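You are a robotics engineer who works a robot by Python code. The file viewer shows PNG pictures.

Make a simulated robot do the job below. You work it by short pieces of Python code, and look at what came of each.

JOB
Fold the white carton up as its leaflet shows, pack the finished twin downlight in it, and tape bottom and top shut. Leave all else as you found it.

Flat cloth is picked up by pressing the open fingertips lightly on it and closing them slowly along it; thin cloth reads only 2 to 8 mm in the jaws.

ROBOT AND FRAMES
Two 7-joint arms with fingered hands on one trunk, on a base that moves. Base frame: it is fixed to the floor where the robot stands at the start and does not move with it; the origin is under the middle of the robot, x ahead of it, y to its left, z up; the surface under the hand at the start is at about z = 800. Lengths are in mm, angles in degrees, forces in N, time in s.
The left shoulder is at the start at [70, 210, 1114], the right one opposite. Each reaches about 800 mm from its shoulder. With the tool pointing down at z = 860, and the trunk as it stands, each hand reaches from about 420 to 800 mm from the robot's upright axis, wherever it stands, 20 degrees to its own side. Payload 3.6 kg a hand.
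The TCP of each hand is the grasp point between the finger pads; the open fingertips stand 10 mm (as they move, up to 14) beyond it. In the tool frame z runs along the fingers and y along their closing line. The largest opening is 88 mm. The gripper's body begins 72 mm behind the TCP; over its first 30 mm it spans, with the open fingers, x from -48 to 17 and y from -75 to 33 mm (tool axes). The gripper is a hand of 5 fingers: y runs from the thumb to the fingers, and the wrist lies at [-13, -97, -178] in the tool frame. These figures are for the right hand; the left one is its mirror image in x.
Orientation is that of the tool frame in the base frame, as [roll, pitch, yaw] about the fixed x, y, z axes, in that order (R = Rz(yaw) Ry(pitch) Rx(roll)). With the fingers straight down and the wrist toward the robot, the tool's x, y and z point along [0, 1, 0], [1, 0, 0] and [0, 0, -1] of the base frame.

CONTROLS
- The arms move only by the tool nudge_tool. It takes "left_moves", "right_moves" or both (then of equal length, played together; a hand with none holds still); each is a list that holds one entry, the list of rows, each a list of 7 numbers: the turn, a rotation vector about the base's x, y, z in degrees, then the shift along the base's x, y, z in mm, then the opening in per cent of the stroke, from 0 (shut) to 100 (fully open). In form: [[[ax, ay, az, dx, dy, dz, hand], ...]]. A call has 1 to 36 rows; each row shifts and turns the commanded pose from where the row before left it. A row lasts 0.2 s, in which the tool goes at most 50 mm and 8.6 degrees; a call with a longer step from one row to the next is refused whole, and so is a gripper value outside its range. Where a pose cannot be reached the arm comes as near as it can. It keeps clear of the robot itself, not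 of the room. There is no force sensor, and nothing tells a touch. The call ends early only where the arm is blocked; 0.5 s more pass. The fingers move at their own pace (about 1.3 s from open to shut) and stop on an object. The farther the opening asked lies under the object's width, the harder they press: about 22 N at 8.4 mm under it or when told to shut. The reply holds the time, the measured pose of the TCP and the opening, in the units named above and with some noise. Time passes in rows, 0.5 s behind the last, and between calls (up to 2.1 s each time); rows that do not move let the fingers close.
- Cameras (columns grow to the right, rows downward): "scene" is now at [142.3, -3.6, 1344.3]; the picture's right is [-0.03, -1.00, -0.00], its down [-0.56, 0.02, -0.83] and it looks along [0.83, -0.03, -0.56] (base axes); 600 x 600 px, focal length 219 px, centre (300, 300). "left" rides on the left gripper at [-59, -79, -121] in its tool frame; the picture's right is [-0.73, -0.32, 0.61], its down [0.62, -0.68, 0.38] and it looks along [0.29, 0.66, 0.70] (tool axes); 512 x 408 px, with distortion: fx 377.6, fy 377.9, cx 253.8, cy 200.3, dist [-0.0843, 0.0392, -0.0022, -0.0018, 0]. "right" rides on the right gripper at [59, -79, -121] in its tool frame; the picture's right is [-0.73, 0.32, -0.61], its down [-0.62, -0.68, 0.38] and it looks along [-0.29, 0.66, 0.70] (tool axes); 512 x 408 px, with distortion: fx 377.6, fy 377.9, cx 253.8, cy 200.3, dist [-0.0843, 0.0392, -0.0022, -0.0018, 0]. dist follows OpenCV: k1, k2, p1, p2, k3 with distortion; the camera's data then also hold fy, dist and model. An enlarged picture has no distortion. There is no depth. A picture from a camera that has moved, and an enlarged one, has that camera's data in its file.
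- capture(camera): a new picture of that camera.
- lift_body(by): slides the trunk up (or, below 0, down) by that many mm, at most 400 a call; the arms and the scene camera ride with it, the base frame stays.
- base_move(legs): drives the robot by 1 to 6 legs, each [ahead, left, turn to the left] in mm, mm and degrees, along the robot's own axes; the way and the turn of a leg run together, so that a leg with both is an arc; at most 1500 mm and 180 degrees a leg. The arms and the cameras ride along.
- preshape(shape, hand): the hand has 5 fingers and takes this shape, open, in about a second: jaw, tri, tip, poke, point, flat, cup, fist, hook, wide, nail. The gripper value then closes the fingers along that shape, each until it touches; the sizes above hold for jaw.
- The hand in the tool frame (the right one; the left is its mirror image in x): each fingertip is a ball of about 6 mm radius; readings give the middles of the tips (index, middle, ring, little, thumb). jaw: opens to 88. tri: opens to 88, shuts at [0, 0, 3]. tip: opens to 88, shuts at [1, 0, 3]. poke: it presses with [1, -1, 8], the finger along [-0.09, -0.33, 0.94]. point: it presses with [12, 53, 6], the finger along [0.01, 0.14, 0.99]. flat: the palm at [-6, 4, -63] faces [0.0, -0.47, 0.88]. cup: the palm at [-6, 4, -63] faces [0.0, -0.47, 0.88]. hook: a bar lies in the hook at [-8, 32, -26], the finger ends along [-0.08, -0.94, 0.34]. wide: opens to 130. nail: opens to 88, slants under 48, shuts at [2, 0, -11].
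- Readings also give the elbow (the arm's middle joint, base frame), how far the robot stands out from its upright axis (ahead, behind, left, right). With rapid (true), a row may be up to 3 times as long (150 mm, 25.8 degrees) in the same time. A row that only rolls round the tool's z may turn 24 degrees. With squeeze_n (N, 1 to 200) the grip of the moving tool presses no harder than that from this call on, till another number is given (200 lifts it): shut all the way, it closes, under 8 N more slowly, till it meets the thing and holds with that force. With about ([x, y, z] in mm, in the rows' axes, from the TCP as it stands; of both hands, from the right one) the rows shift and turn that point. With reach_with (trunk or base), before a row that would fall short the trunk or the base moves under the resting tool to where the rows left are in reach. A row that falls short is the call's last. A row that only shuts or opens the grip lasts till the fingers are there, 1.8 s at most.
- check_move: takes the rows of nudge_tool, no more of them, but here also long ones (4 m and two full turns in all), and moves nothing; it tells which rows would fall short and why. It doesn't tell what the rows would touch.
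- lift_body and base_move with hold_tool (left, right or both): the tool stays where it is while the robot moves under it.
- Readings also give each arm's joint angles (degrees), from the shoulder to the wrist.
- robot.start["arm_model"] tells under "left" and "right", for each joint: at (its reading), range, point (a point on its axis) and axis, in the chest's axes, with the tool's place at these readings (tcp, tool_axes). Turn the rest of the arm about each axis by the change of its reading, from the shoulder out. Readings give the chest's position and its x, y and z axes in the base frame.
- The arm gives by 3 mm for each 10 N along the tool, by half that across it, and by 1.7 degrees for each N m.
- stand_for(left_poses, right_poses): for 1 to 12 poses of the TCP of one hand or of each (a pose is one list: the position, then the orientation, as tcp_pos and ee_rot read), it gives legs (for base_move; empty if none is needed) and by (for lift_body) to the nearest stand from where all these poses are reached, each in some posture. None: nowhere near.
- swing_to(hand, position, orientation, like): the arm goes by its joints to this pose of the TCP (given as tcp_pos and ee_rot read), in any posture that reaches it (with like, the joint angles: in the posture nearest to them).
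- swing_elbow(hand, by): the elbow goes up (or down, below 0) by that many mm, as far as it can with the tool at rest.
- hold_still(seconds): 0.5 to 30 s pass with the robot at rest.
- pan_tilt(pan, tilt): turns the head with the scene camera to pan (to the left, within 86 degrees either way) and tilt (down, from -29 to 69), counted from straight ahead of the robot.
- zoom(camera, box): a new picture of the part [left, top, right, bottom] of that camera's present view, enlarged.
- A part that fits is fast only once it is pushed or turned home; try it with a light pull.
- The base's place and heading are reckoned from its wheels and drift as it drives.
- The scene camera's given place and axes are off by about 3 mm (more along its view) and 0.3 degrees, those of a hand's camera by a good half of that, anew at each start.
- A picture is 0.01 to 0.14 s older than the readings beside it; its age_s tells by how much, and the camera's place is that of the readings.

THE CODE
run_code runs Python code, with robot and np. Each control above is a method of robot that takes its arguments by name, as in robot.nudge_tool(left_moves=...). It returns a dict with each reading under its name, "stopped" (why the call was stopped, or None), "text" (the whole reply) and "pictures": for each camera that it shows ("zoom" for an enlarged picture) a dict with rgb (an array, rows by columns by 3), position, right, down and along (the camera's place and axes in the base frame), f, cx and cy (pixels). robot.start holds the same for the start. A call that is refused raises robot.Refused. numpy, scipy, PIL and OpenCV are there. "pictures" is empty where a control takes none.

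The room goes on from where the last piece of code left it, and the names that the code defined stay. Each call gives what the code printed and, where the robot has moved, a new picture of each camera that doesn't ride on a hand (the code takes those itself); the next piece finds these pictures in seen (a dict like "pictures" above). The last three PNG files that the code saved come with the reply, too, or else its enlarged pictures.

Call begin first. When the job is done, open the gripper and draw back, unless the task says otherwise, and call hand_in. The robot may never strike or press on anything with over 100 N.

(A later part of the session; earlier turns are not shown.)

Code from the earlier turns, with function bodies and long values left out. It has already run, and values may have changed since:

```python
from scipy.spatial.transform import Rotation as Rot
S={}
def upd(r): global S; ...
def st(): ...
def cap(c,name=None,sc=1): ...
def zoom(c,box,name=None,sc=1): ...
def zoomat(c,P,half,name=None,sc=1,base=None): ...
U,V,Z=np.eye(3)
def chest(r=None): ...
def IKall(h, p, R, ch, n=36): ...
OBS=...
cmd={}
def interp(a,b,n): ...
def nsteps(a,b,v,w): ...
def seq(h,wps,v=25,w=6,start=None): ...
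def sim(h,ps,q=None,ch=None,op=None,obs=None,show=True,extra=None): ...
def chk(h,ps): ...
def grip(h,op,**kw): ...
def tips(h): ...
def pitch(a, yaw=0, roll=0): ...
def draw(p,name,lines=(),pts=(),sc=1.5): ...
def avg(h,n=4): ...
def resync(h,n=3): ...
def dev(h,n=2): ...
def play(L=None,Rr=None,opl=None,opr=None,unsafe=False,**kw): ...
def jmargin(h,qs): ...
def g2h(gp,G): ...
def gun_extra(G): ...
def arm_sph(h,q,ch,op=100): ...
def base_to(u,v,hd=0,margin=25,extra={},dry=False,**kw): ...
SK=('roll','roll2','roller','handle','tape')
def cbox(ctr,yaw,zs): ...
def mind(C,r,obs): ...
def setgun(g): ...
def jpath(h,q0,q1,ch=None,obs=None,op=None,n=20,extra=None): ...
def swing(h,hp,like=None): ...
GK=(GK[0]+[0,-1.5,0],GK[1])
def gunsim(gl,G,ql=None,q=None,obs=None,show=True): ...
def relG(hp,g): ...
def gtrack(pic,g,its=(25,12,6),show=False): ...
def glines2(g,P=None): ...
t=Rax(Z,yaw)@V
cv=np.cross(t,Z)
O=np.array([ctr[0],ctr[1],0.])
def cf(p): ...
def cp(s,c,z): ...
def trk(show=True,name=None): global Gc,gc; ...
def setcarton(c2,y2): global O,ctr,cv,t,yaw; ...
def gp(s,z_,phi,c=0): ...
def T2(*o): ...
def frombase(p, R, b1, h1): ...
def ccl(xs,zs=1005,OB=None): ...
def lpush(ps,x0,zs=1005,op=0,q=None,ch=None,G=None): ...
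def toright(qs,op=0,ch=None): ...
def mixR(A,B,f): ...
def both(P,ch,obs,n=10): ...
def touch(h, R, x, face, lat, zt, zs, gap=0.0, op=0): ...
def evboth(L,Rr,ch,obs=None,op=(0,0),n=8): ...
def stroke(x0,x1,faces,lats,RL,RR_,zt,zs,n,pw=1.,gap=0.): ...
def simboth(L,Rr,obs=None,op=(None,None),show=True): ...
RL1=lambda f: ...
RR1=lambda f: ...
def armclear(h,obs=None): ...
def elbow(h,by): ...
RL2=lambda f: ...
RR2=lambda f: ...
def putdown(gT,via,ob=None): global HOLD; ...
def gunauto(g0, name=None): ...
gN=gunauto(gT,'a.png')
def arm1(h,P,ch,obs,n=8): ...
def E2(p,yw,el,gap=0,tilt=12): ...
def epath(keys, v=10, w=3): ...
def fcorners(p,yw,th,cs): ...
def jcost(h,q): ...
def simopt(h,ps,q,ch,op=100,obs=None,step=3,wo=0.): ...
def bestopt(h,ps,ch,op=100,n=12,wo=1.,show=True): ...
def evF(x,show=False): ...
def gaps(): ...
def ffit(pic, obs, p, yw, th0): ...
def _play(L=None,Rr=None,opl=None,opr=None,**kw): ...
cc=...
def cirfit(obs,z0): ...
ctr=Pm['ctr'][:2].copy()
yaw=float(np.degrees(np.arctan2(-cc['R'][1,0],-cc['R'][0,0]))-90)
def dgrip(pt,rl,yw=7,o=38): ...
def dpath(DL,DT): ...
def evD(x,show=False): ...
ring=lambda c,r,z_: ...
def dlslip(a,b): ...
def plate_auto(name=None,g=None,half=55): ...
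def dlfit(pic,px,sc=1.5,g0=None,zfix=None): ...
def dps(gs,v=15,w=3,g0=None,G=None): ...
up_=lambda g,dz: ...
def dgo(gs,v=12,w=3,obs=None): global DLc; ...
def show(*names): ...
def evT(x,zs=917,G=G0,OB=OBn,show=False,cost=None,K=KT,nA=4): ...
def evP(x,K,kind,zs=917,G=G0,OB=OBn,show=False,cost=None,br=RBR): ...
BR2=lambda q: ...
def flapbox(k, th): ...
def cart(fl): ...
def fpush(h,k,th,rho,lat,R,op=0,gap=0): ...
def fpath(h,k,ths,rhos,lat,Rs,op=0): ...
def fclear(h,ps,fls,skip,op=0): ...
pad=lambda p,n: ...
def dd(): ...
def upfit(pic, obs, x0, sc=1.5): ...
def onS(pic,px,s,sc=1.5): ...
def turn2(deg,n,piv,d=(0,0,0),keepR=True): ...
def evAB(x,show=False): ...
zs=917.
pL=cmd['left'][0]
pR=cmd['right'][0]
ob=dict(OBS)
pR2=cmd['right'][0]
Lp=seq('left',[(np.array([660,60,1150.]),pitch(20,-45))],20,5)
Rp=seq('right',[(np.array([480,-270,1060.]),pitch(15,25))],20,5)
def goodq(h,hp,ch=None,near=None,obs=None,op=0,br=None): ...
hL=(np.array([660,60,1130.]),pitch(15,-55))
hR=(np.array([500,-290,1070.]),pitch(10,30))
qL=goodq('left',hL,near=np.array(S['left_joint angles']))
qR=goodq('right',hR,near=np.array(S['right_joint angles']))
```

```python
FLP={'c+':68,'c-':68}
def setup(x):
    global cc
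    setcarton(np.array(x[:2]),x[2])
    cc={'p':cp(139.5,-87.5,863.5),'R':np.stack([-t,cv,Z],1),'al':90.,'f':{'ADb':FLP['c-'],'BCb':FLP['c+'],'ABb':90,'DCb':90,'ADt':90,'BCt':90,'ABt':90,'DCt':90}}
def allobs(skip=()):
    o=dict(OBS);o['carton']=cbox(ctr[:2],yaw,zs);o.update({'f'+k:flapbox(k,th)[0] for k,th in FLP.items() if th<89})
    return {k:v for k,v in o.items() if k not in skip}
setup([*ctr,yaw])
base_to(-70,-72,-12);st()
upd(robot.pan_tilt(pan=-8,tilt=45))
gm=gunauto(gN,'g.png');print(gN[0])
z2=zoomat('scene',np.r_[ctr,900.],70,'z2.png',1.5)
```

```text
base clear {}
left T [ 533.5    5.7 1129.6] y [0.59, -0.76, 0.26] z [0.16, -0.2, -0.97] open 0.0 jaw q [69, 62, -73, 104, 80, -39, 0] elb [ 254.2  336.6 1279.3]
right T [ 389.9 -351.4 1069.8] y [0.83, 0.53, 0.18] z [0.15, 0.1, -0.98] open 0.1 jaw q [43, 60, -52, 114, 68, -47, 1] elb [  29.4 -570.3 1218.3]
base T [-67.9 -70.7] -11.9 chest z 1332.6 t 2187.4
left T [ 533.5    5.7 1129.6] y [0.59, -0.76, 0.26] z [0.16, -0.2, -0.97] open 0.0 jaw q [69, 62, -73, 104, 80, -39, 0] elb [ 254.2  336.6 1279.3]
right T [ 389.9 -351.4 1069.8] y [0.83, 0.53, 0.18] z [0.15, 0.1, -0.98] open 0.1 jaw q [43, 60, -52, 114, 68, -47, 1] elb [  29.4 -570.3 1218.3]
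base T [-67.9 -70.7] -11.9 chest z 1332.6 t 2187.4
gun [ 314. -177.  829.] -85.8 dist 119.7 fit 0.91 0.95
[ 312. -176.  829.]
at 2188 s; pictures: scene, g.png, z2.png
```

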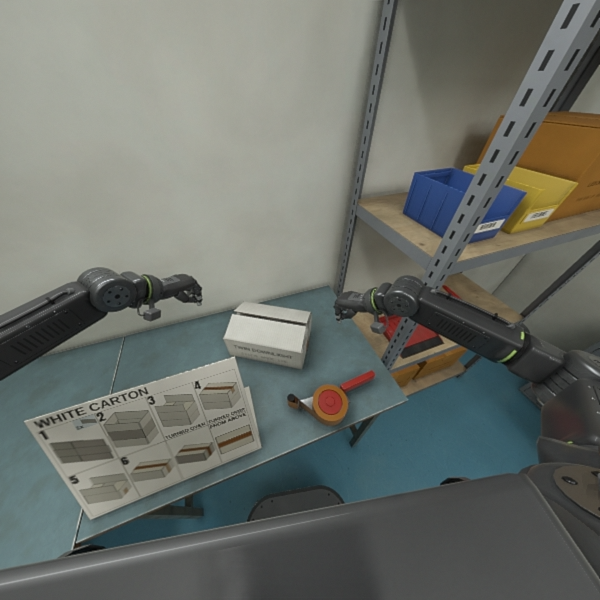

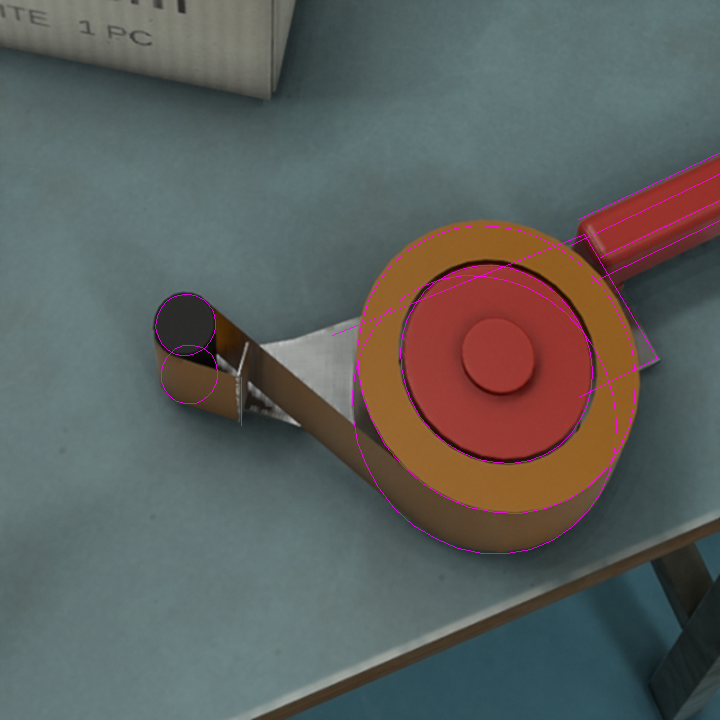

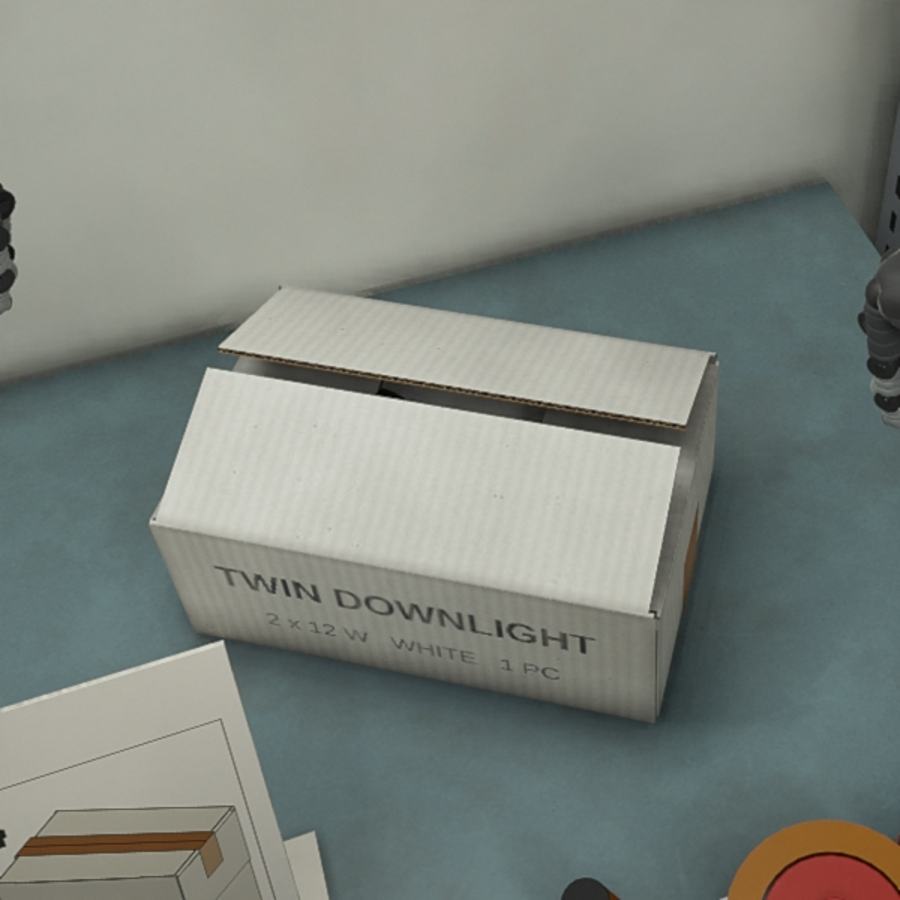

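```python
x=upfit(z2,[((141,-89,914),150,523),((-141,-89,914),659,617),((-141,89,914),718,356),((141,89,914),279,288),((141,-89,802),197,632),((-141,-89,802),656,723)],[*ctr,-32]);setup(x)
zl=zoom('scene',[20,330,270,530],'zl.png',2)
gN=gm;setgun(gN);hp=g2h(gN,GK)
print(hp[0],GK)
ob=allobs()
qP=goodq('right',(hp[0]+70*Z,hp[1]),op=52,br=lambda q:q[4]>0 and q[5]<0 and q[2]>-70)
ps=seq('right',[(hp[0]+[-10,0,120],hp[1]),(hp[0]+45*Z,hp[1]),hp],20,5);qs,bad,best=sim('right',ps,obs=ob,op=52);print(jmargin('right',qs),chk('right',ps)[:200])
print(jpath('right',np.array(S['right_joint angles']),qP,obs=ob))
```

```text
[ 565.4 -179.8  -32. ] [-2. -2.  2. -1.  2.  4. -3.  2. -2. -2.  3. -1.]
[ 292.9 -359.1  832. ] (array([180. ,  34.5,  -3. ]), array([[-0.7,  0. , -0.7],
       [ 0. , -1. ,  0. ],
       [-0.7,  0. ,  0.7]]))
right ([6, 54, -36, 92, 113, -34, -21], 47, 127)
right 18 rows; unreachable [] 0 | clear {'table': (8, 'l', 17), 'roll': (21, 'th', 16), 'roll2': (25, 'i', 16), 'handle': (0, 'k2', 17)} | q [9, 46, -42, 75, 124, -36, -38]
(31, 4) every row is in reach
right fingertips at the last pose, as now bent (base frame): [[347.0, -303.0, 835.0], [352.0, -312.0, 823.0], [356.0, -321.0, 815.0], [362.0, -335.0, 813.0], [359.0, -307.0, 833.
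({'table': (78, 'l', np.float64(1.0)), 'shelf': (67, 'wrist', np.float64(0.58)), 'roll': (42, 'm', np.float64(1.0)), 'roll2': (48, 'm', np.float64(1.0)), 'handle': (33, 'l', np.float64(1.0))}, 305)
at 2188 s; pictures: scene, zl.png
```

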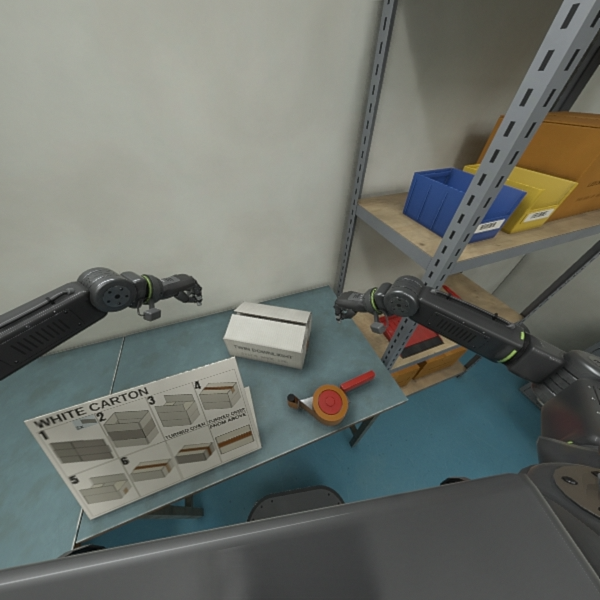

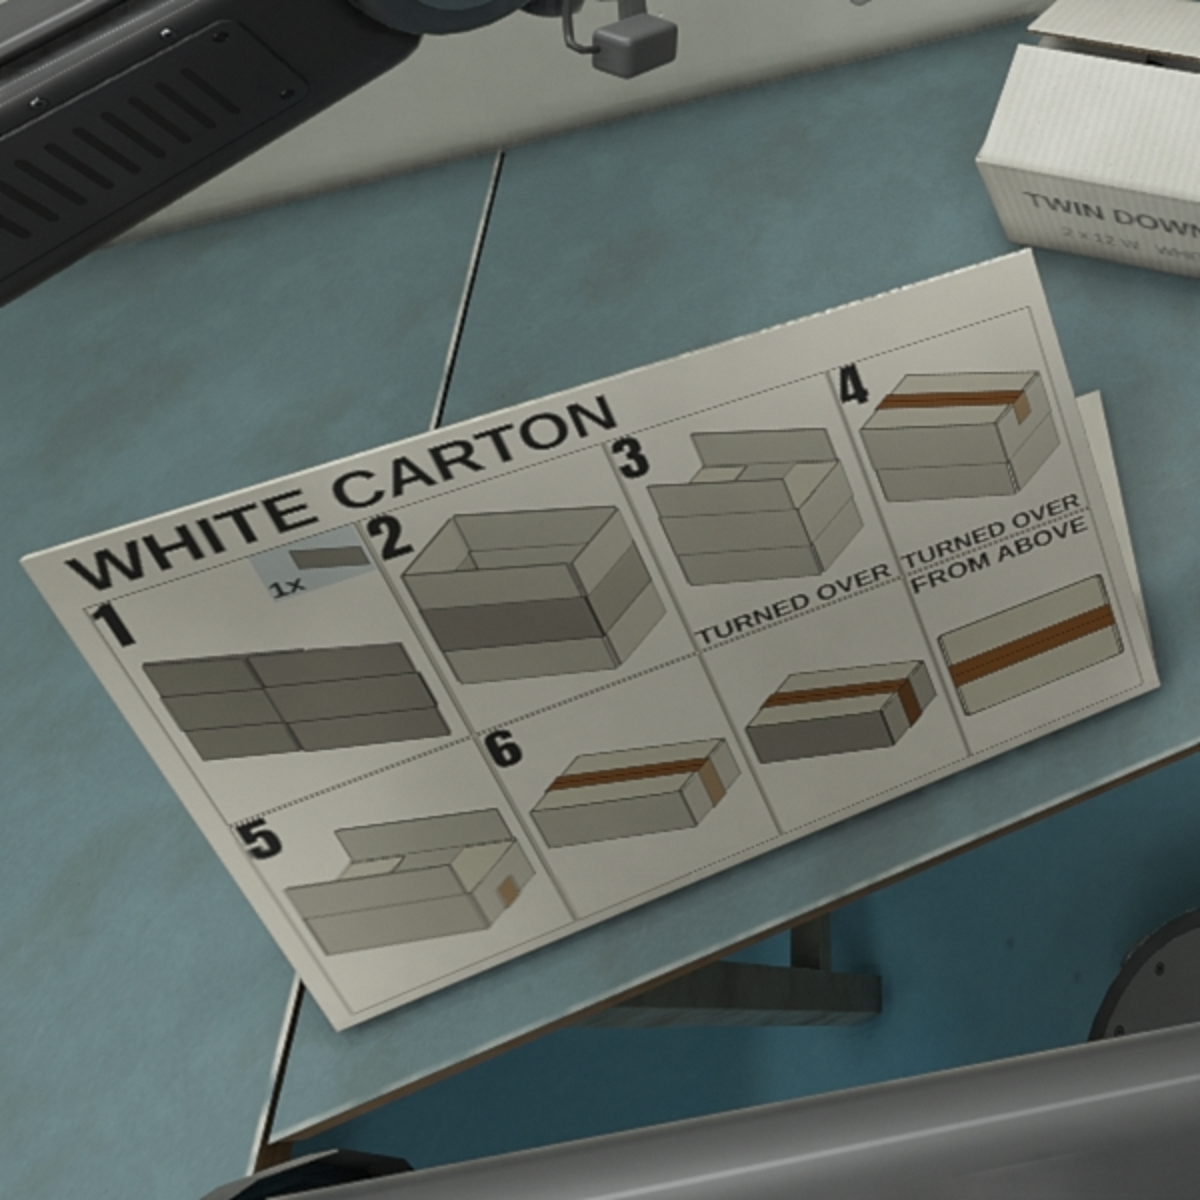

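```python
grip('right',52)
ps=seq('right',[(hp[0]+[-10,0,120],hp[1])],20,5);play(None,ps);print(armclear('right'))
play(None,seq('right',[(hp[0]+45*Z,hp[1])],15,5));st()
def pre(name=None):
    pic=cap('right');g,info,UV=gtrack(pic,gN);G=relG(avg('right'),g);print('hand in gun frame',G[0].round(1),np.degrees(Rot.from_matrix(G[1]@GK[1].T).as_rotvec()).round(1),info,'gun',g[0].round(1))
    if name: draw(pic,name,glines2(g),sc=1.6)
    return g,G
g,G=pre('p1.png')
play(None,seq('right',[(hp[0]+14*Z,hp[1])],6,5));g,G=pre('p2.png')
```

```text
off right [-0.3 -2.5  0.4] [ 0.1  0.1 -0.3]
{}
left T [ 533.2    5.5 1129.8] y [0.59, -0.76, 0.26] z [0.16, -0.2, -0.97] open 0.0 jaw q [69, 62, -73, 104, 80, -39, 0] elb [ 256.1  336.9 1278.5]
right T [ 292.  -360.5  877.8] y [1.0, 0.07, -0.0] z [-0.05, 0.73, -0.68] open 44.0 jaw q [9, 54, -43, 87, 122, -32, -29] elb [ -44.6 -538.2 1143.1]
base T [-67.9 -70.7] -11.9 chest z 1331.7 t 2194.2
hand in gun frame [176.5  35.6 -50.9] [ 2.5  1.6 -0.6] {'hub': 34, 'front': 8, 'back': 0, 'htop': 7, 'hbot': 16, 'mad': 0.22} gun [ 314.7 -180.9  830.2]
hand in gun frame [176.5  32.1 -18.9] [ 1.7  0.5 -1.3] {'hub': 34, 'front': 8, 'back': 0, 'htop': 11, 'hbot': 16, 'mad': 0.23} gun [ 315.2 -181.6  829. ]
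at 2200 s; pictures: scene, p1.png, p2.png
```

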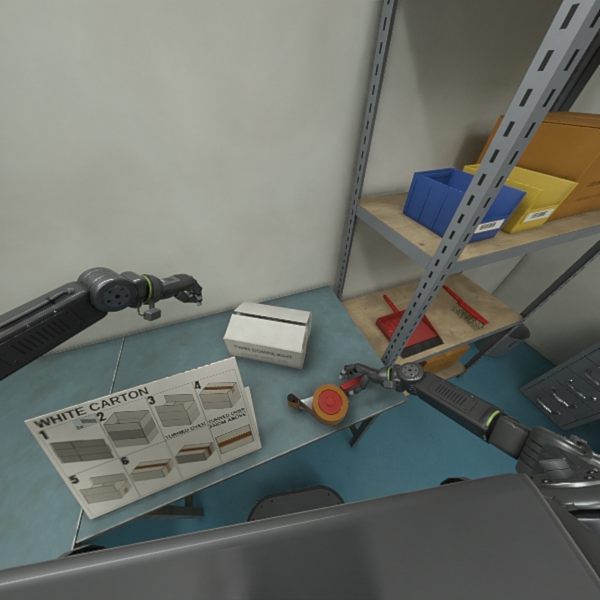

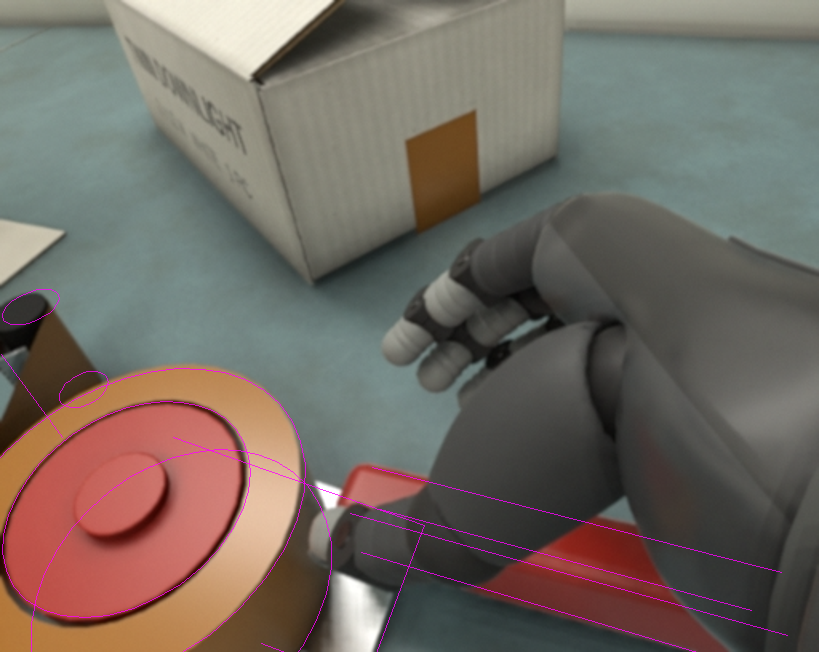

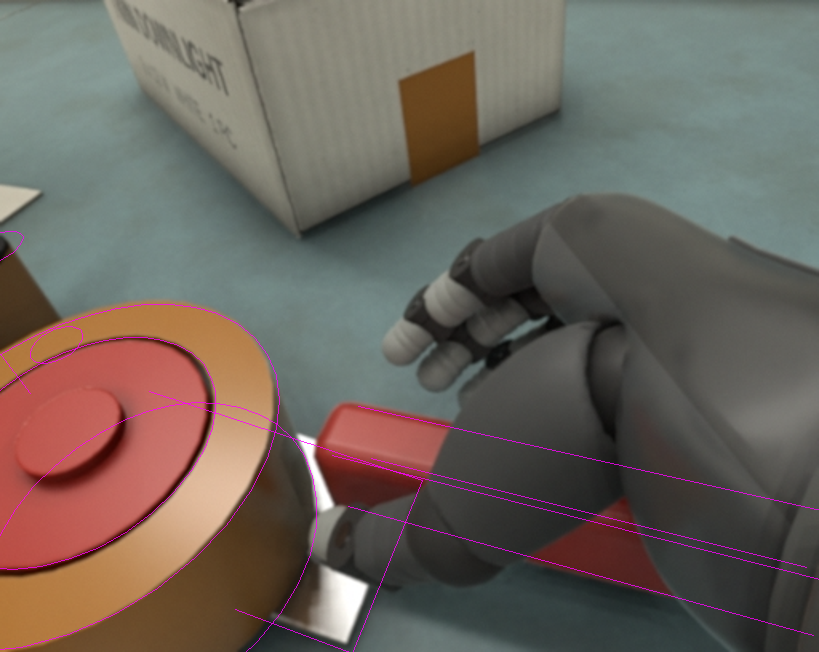

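```python
p0,R0=cmd['right'];p1=p0+gN[1]@[3.6,2.4,0]
play(None,seq('right',[(p1,R0)],4));play(None,seq('right',[(p1-14.5*Z,R0)],4));g,G=pre();print(dev('right'))
grip('right',0,squeeze_n=200);grip('right',0);print(S['right_opening'],np.round(S['right_fingertips']).tolist(),dev('right'))
g,G=pre('p2.png');Gc=G;gc=g
```

```text
off right [-0.3 -2.   2.1] [-0.3 -0.  -0. ]
hand in gun frame [179.8  32.6  -4.7] [ 1.3  0.7 -1.6] {'hub': 34, 'front': 8, 'back': 0, 'htop': 11, 'hbot': 10, 'mad': 0.33} gun [ 315.7 -183.9  828.9]
(array([ 0. , -2.1,  1.8]), array([-0.4, -0.2, -0.2]))
 off right [ 0.1 -1.7  1.9] [-0.4 -0.3  0.1]
 off right [ 0.1 -1.8  1.9] [-0.4 -0.3 -0. ]
16.5 [[4.0, 15.0, 3.0], [-9.0, 15.0, 3.0], [-23.0, 15.0, -0.0], [-36.0, 28.0, -10.0], [0.0, -14.0, 2.0]] (array([ 0.1, -1.8,  1.9]), array([-0.4, -0.3, -0. ]))
hand in gun frame [178.5  32.5  -3.8] [ 1.6  0.4 -1.3] {'hub': 34, 'front': 8, 'back': 0, 'htop': 11, 'hbot': 13, 'mad': 0.36} gun [ 314.  -184.6  828.7]
at 2210 s; pictures: scene, p2.png
```

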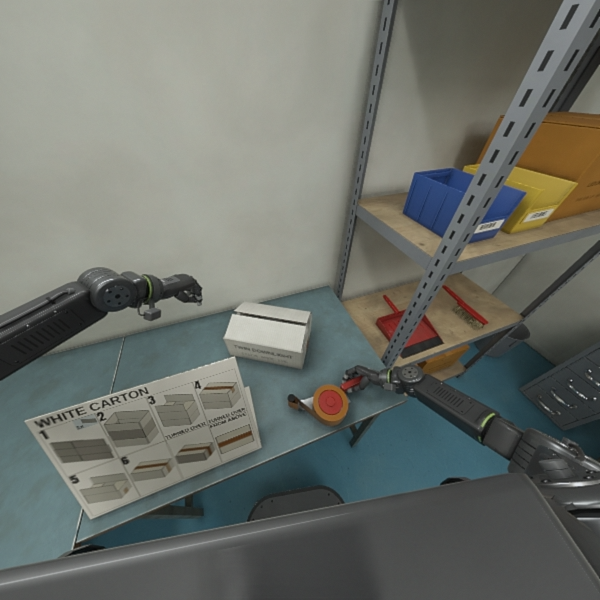

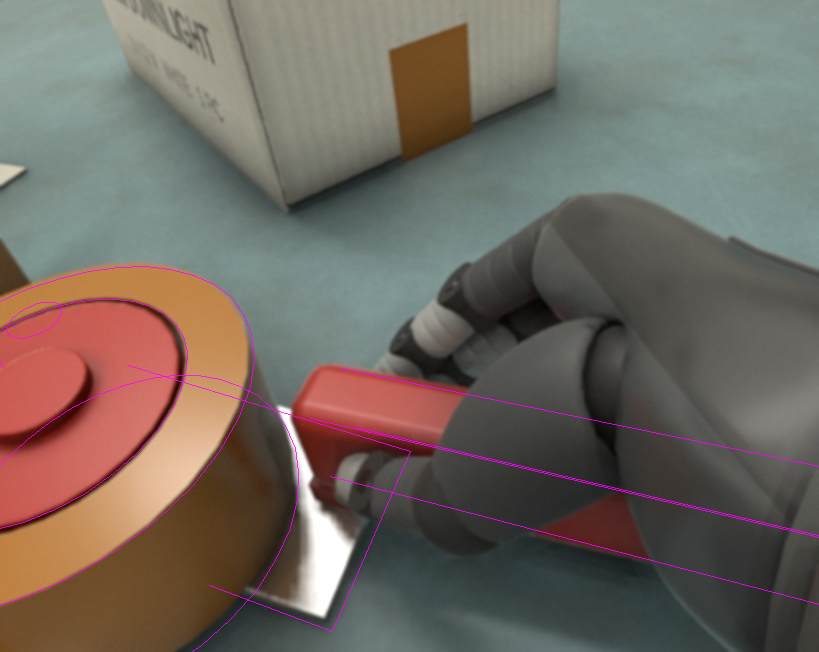

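```python
for k in SK: OBS.pop(k,None)
HOLD=True
play(None,seq('right',[(cmd['right'][0]+[0,0,12],None)],3));trk();print(np.round(S['right_fingertips']).tolist(),S['right_opening'])
grip('right',0);print(np.round(S['right_fingertips']).tolist())
play(None,seq('right',[(cmd['right'][0]+[0,0,25],None)],5));trk(name='p2.png');print(np.round(S['right_fingertips']).tolist(),S['right_opening'],dev('right'))
```

```text
turn [-2.   0.6  0.8] pinch [2.9 2.3 0.8] | roller [-140.1 -212.3  836.1] phi 178.8 axis t,z [ -1.9 -57.3] | [34, 8, 0, 11, 13, 0.31] 16.2 [15, 15, 15, 23, -14]
[[4.0, 15.0, 3.0], [-10.0, 15.0, 3.0], [-24.0, 15.0, -0.0], [-38.0, 23.0, -10.0], [-1.0, -14.0, 2.0]] 16.2
[[4.0, 15.0, 3.0], [-10.0, 15.0, 3.0], [-24.0, 15.0, -0.0], [-38.0, 23.0, -10.0], [-1.0, -14.0, 2.0]]
turn [-1.7  0.5  0.9] pinch [-0.1  4.4  0.3] | roller [-138.  -213.2  861.7] phi 179.1 axis t,z [ -1.7 -57.3] | [34, 8, 0, 11, 13, 0.28] 16.2 [15, 15, 15, 23, -14]
[[4.0, 15.0, 3.0], [-10.0, 15.0, 3.0], [-24.0, 15.0, -0.0], [-38.0, 23.0, -10.0], [-1.0, -14.0, 2.0]] 16.2 (array([ 0.7, -2.5,  0. ]), array([-0.2,  0.1, -0.2]))
at 2215 s; pictures: scene, p2.png
```

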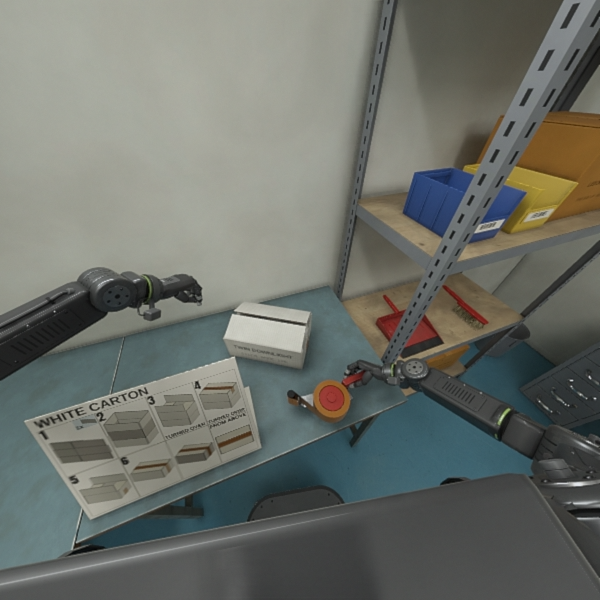

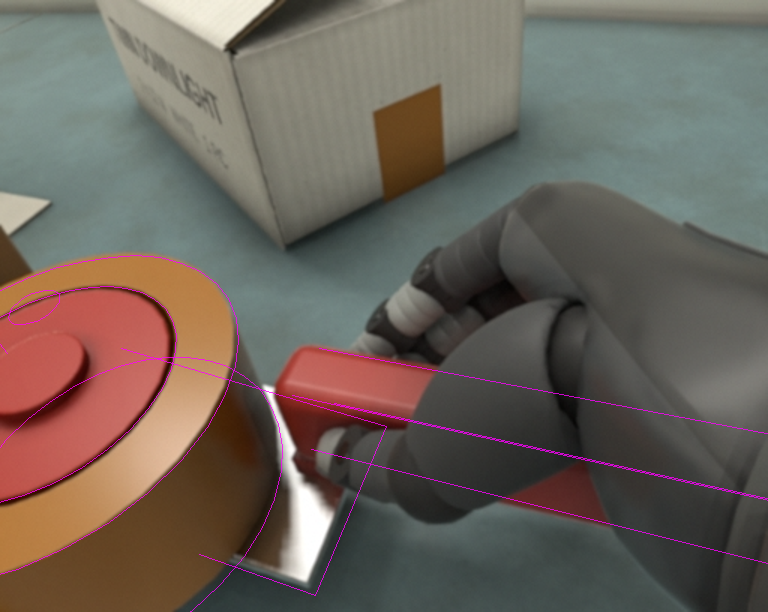

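```python
Ra=pitch(2,yaw-10,-7);pA=lambda z_:(cp(55,-3,z_),Ra)
Lp=seq('left',[(cp(55,-3,1075),pitch(10,yaw-15,-4)),pA(985),pA(zs+4)],15,4);ob=allobs(skip=('fc+','fc-','carton'))
qsL,_,_=sim('left',Lp,obs=ob,op=75);print(jmargin('left',qsL),chk('left',Lp)[:60])
g1=gp(-205,zs+50,146);via=(gc[0]+[45,-45,110],mixR(gc[1],g1[1],0.3))
gunsim([via,g1,gp(-185,zs-48,146)],Gc,ql=qsL[-1],obs=allobs())
print(chk('right',seq('right',[g2h(g,Gc) for g in(via,g1,gp(-185,zs-48,146))],20,5))[:60])
```

```text
left 22 rows; unreachable [] 0 | clear {'leaflet': (35, 'fa1', 21)} | q [61, 17, -79, 46, 78, -34, -5]
(34, 4) every row is in reach
left fingertips at the last pose, as n
right 3 rows; unreachable [] 0 | clear {'table': (22, 'held', 2), 'shelf': (-2, 'held', 1), 'carton': (31, 'held', 2), 'fc+': (59, 'held', 1), 'fc-': (59, 'held', 1)} | q [2, 20, 13, 67, 129, -63, -137]
 jm (18, 6) to left (161, 'gun', 'cam', 0)
every row is in reach
right fingertips at the last pose, as
at 2215 s; pictures: scene
```

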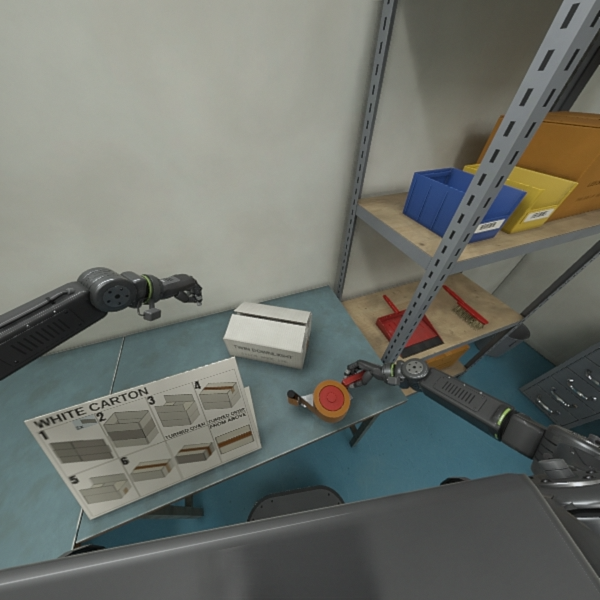

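```python
def gint(gl,g0=None,v=15,w=3):
    cur=g0 or gc;out=[]
    for b in gl: out+=interp(cur,b,nsteps(cur,b,v,w));cur=b
    return out
def gshow(gl,ql=None,obs=None,g0=None,q=None,ch=None,every=8,G=None):
    G=G or Gc;gs=gint(gl,g0);ps=[g2h(g,G) for g in gs];qs,bad,best=sim('right',ps,q=q,ch=ch,op=20,obs=obs or allobs(),extra=gun_extra(G));print(' jm',jmargin('right',qs),[np.round(q).astype(int).tolist() for q in qs[::every]]);return ps,qs
g1=gp(-200,zs+45,92);via=(gc[0]+[35,-25,90],mixR(gc[1],g1[1],0.25))
GL=[via,g1,gp(-185,zs+15,125),gp(-180,zs-48,146)]
ps,qs=gshow(GL);print(chk('right',ps)[:60])
```

```text
right 53 rows; unreachable [] 0 | clear {'table': (22, 'held', 52), 'shelf': (18, 'held', 52), 'carton': (26, 'held', 17), 'fc+': (38, 'held', 45), 'fc-': (30, 'held', 17)} | q [35, 56, -87, 67, 51, 63, -10]
 jm (18, 6) [[10, 54, -43, 87, 119, -32, -28], [31, 65, -49, 105, 95, -35, -6], [42, 63, -50, 107, 81, -44, -10], [49, 60, -51, 111, 69, -49, -17], [52, 59, -54, 116, 55, -50, -26], [37, 71, -53, 115, 57, -15, -30], [42, 70, -84, 92, 54, 38, -19]]
every row is in reach
right fingertips at the last pose, as
at 2215 s; pictures: scene
```

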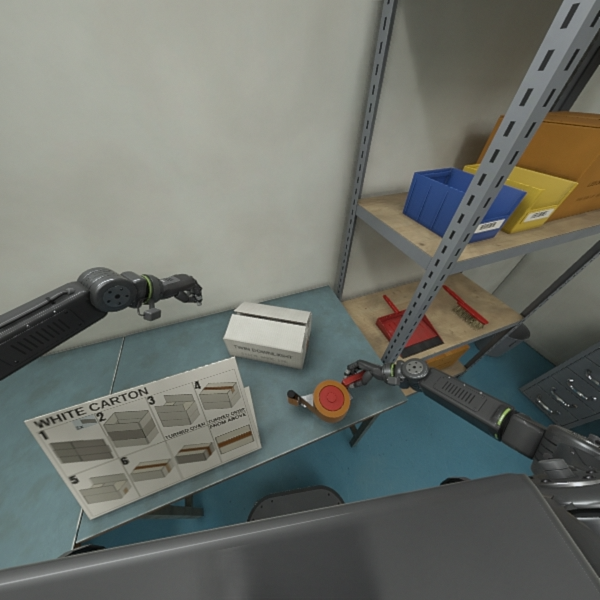

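```python
grip('left',75)
play(seq('left',[(cp(55,-3,1075),pitch(10,yaw-15,-4)),pA(1000)],15,4));st();print(armclear('left'))
elbow('left',60);resync('left')
Lp=seq('left',[pA(962),pA(zs+4)],10,4);qsL,_,_=sim('left',Lp,obs=ob,op=75);print(jmargin('left',qsL))
play(seq('left',[pA(962)],10,4));dl0=dev('left',3);print(dl0,[cf(p).round(0).tolist() for p in tips('left')],armclear('left'))
z2=zoomat('scene',np.r_[ctr,930.],70,'z2.png',1.5);cap('left','l.png',1.5);
```

```text
left T [ 590.5 -132.3  998.5] y [0.74, -0.67, 0.03] z [-0.06, -0.11, -0.99] open 66.6 jaw q [67, 25, -79, 63, 72, -42, 9] elb [ 324.9  163.6 1224.5]
right T [ 291.  -364.8  869.2] y [1.0, 0.07, -0.0] z [-0.05, 0.73, -0.68] open 15.4 jaw q [8, 53, -41, 85, 121, -33, -31] elb [ -51.1 -530.8 1134.7]
base T [-67.9 -70.7] -11.9 chest z 1333.1 t 2219.5
{}
left q [81, 24, -108, 63, 91, -28, 13] {}
left 9 rows; unreachable [] 0 | clear {'leaflet': (62, 'fa2', 8)} | q [69, 17, -102, 46, 99, -25, -5]
(34, 4)
(array([-1. ,  0.5,  0.8]), array([-0.2,  0.2, -0. ])) [[43.0, 33.0, 960.0], [56.0, 36.0, 960.0], [70.0, 38.0, 962.0], [85.0, 41.0, 972.0], [62.0, -42.0, 959.0]] {}
at 2225 s; pictures: scene, z2.png, l.png
```

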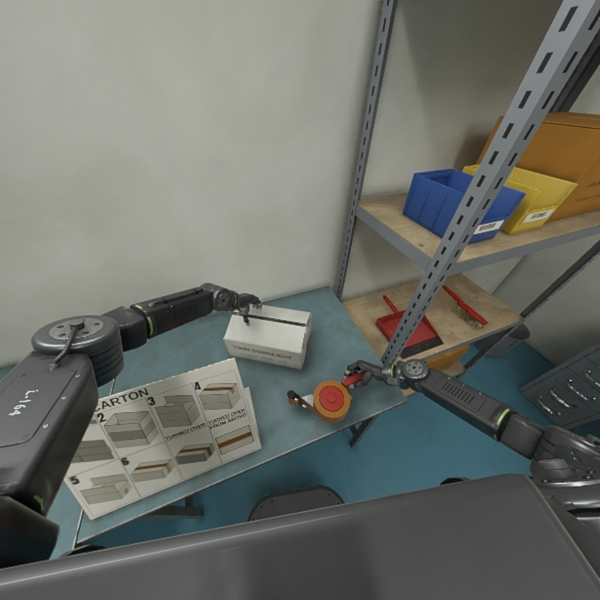

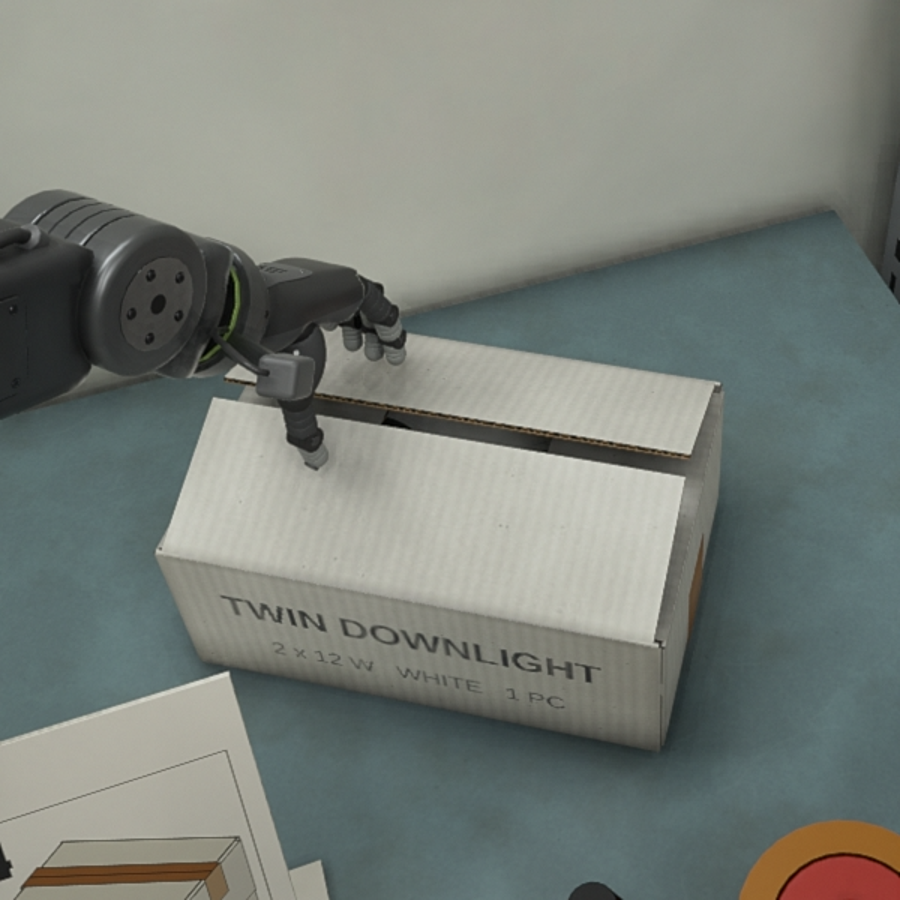

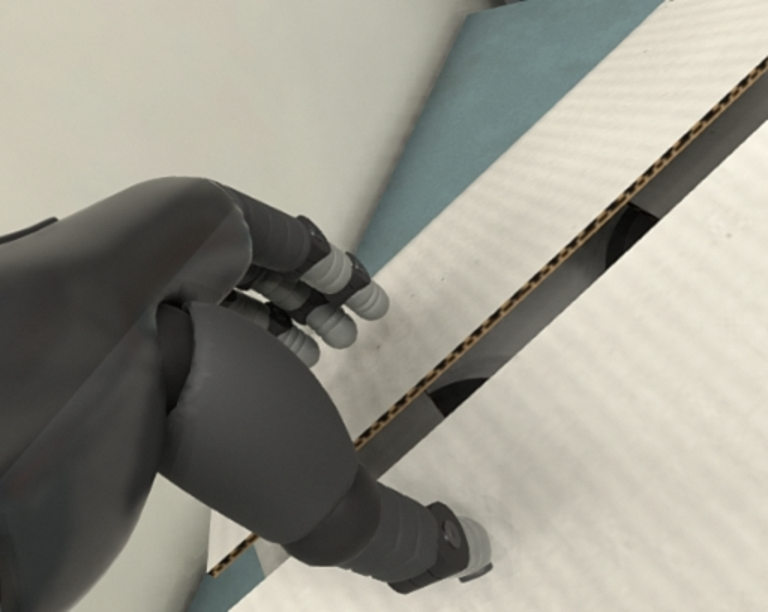

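```python
for z_ in(944,936,930,926,923,920.5,918.5,917):
    play(seq('left',[pA(z_)],4));d=dev('left',2);dz=(d[0]-dl0[0]);tp=tips('left');print(z_,cf(dz+O).round(1),(d[1]-dl0[1]).round(1),[cf(p).round(0).tolist() for p in tp[[0,1,4]]])
    if dz[2]>7 or max(tp[:2,2].min(),tp[4,2])<922.5: break
z2=zoomat('scene',np.r_[ctr,930.],70,'z2.png',1.5);cap('left','l.png',1.5);print(armclear('left'))
```

```text
off left [-1.2 -0.9  2.4] [-0.3  0.1 -0. ]
944 [ 1.1  0.9 -0.4] [-0.1 -0.1  0. ] [[44.0, 34.0, 942.0], [57.0, 37.0, 941.0], [62.0, -43.0, 940.0]]
936 [-0.2  0.9  0.6] [ 0.  -0.1 -0.1] [[43.0, 34.0, 935.0], [56.0, 37.0, 934.0], [62.0, -42.0, 933.0]]
 off left [ 1.2 -1.3  3.5] [-0.2  0.1 -0. ]
930 [-0.6  2.6  2.4] [-0.1 -0.4 -0.1] [[42.0, 36.0, 931.0], [56.0, 38.0, 931.0], [60.0, -40.0, 929.0]]
 off left [0.4 0.7 3.8] [-0.2 -0.1 -0.1]
926 [0.3 1.4 2.7] [ 0.  -0.3 -0.1] [[42.0, 32.0, 927.0], [57.0, 38.0, 926.0], [60.0, -36.0, 926.0]]
 off left [ 1.7 -2.5  4.1] [-0.1 -0.1 -0. ]
923 [-1.   3.9  3.1] [ 0.1 -0.3  0. ] [[42.0, 36.0, 926.0], [55.0, 39.0, 924.0], [60.0, -35.0, 922.0]]
 off left [0.1 0.  5.2] [-0.3 -0.1 -0.1]
920.5 [0.1 1.2 4.4] [ 0.  -0.3 -0.1] [[43.0, 34.0, 925.0], [56.0, 37.0, 923.0], [61.0, -38.0, 920.0]]
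 off left [ 0.2 -0.   6.9] [-0.2 -0.2  0.1]
918.5 [0.2 1.3 6. ] [ 0.1 -0.3  0. ] [[43.0, 34.0, 924.0], [56.0, 37.0, 923.0], [61.0, -38.0, 920.0]]
 off left [ 1.1 -1.   7.1] [ 0.1  0.  -0.1]
917 [-0.1  2.7  6.3] [ 0.3 -0.1  0.1] [[43.0, 35.0, 923.0], [57.0, 37.0, 921.0], [61.0, -38.0, 920.0]]
{'leaflet': (67, 'fa2')}
at 2240 s; pictures: scene, z2.png, l.png
```

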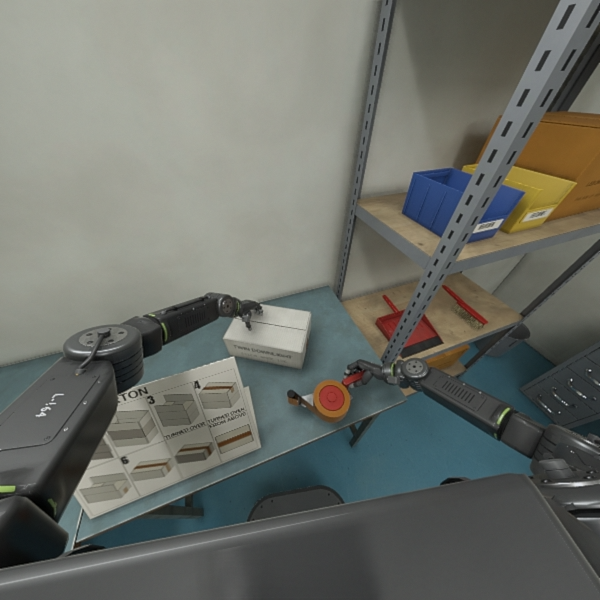

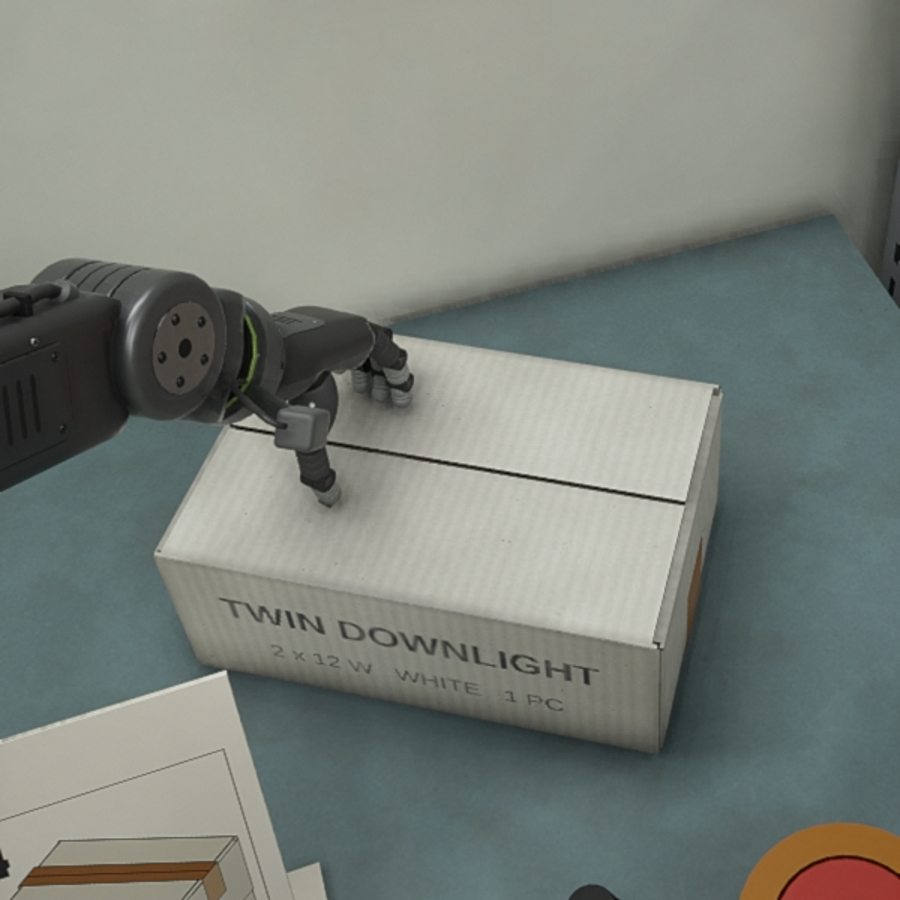

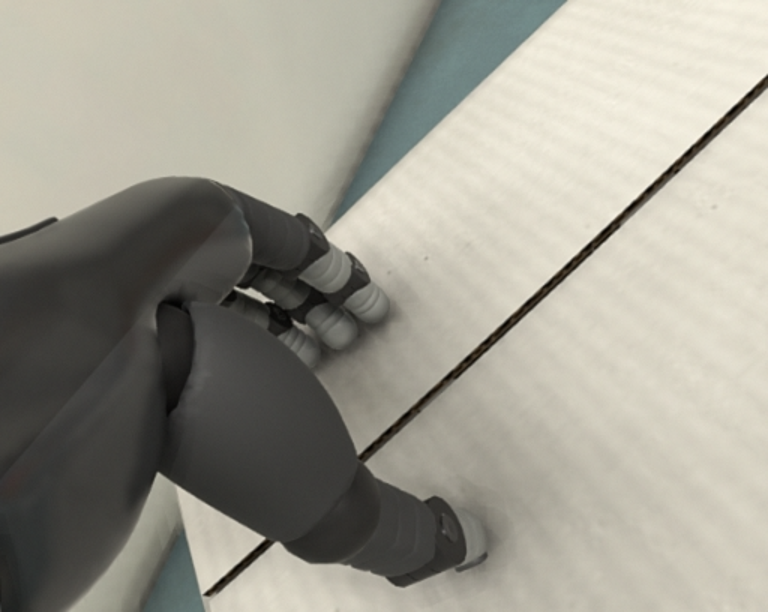

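```python
FLP={'c+':90,'c-':90};zs=915.5
x=upfit(z2,[((141,-89,913),155,554),((-141,-89,913),663,647),((-141,89,913),722,388),((136,0,915),231,427),((-136,0,915),686,503),((141,-89,802),203,662),((-141,-89,802),659,753)],[*ctr,-32]);setup(x)
trk()
g1=gp(-200,zs+45,92);via=(gc[0]+[35,-25,90],mixR(gc[1],g1[1],0.25))
ps,qs=gshow([via,g1]);play(None,ps[:12]);print(armclear('right'));play(None,ps[12:]);trk();st();print(armclear('right'))
```

```text
[ 566.5 -180.   -31.9] [-1. -2.  1. -1.  1.  3. -2.  1.  1.  2. -3. -1.  4. -2.]
turn [-1.9  0.4  1. ] pinch [0.7 3.1 0.2] | roller [-138.7 -215.1  864.5] phi 179.7 axis t,z [ -1.4 -57.3] | [33, 8, 0, 11, 14, 0.3] 14.6 [14, 14, 14, 16, -16]
right 35 rows; unreachable [] 0 | clear {'table': (46, 'held', 0), 'shelf': (44, 'wrist', 12), 'carton': (29, 'held', 17)} | q [52, 58, -55, 117, 52, -49, -29]
 jm (27, 4) [[10, 54, -43, 87, 119, -32, -28], [31, 65, -49, 105, 95, -35, -6], [42, 62, -50, 106, 81, -44, -10], [49, 59, -51, 110, 69, -49, -18], [52, 58, -54, 115, 55, -49, -27]]
{'shelf': (46, 'wrist')}
turn [-6.  -0.5  9. ] pinch [-3.   1.5  1.4] | roller [-175.9    3.1  963.7] phi 100.0 axis t,z [-3.9 -1.3] | [34, 8, 0, 10, 16, 0.29] 14.9 [13, 13, 11, 11, -15]
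left T [ 593.4 -132.7  924. ] y [0.74, -0.67, 0.03] z [-0.06, -0.11, -0.99] open 63.2 jaw q [71, 18, -103, 47, 100, -24, -4] elb [ 330.9  123.5 1228. ]
right T [ 438.5 -382.5 1138.3] y [0.5, 0.87, 0.02] z [0.59, -0.33, -0.73] open 14.9 jaw q [52, 59, -54, 117, 52, -49, -29] elb [  49.1 -570.6 1237.8]
base T [-67.9 -70.7] -11.9 chest z 1334.9 t 2248.7
{}
at 2249 s; pictures: scene
```

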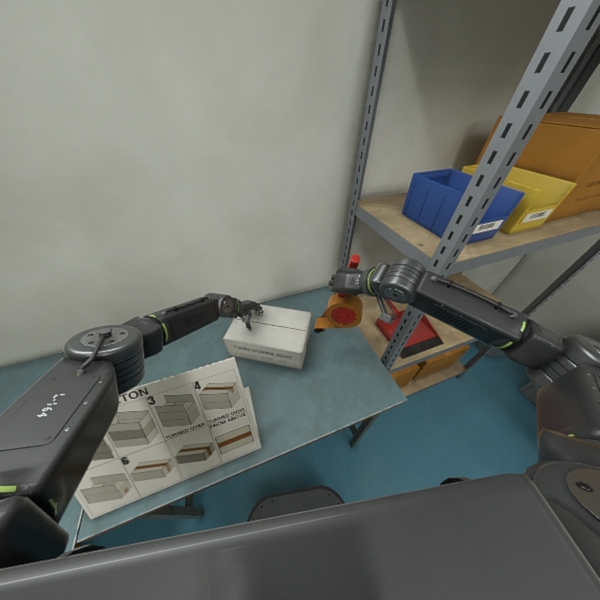

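```python
ps,qs=gshow([gp(-180,zs+15,125)]);play(None,ps);trk();print(armclear('right'))
ps,qs=gshow([gp(-178,zs-10,146)]);play(None,ps);trk(name='p2.png');print(armclear('right'));st()
z2=zoomat('scene',cp(-190,0,900),50,'z2.png',1.5)
```

```text
right 9 rows; unreachable [] 0 | clear {'shelf': (62, 'wrist', 8), 'carton': (29, 'held', 8)} | q [68, 75, -102, 106, 61, 17, -31]
 jm (27, 4) [[49, 61, -54, 117, 53, -43, -30], [68, 75, -102, 106, 61, 17, -31]]
 off right [-0.8 -2.9 -0.9] [-0.2  0.1 -0.1]
turn [-4.2 -1.1  4.7] pinch [-2.3  2.5  2.2] | roller [-194.9   -0.7  919.9] phi 120.4 axis t,z [1.6 0.4] | [34, 8, 0, 11, 15, 0.22] 13.8 [13, 13, 12, 9, -16]
{'shelf': (63, 'flange')}
right 9 rows; unreachable [] 0 | clear {'table': (59, 'held', 8), 'shelf': (19, 'held', 8), 'carton': (24, 'held', 8)} | q [56, 61, -113, 78, 65, 64, -21]
 jm (17, 6) [[74, 74, -111, 104, 63, 23, -31], [56, 61, -113, 78, 65, 64, -21]]
turn [-3.  -1.1  1.8] pinch [-1.6  3.5  1.9] | roller [-185.4    1.   896.6] phi 142.8 axis t,z [0.5 1. ] | [34, 8, 0, 11, 14, 0.2] 13.6 [12, 13, 12, 12, -16]
{'shelf': (47, 'palm4')}
left T [ 592.8 -132.6  924. ] y [0.74, -0.67, 0.03] z [-0.06, -0.11, -0.99] open 63.5 jaw q [71, 18, -104, 48, 99, -24, -2] elb [ 332.9  127.8 1227.5]
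right T [ 378.5 -473.9  981.4] y [0.27, 0.57, 0.78] z [0.9, 0.13, -0.41] open 13.6 jaw q [54, 62, -111, 79, 64, 63, -21] elb [  26.  -574.  1224.3]
base T [-67.9 -70.7] -11.9 chest z 1331.1 t 2253.4
at 2253 s; pictures: scene, p2.png, z2.png
```

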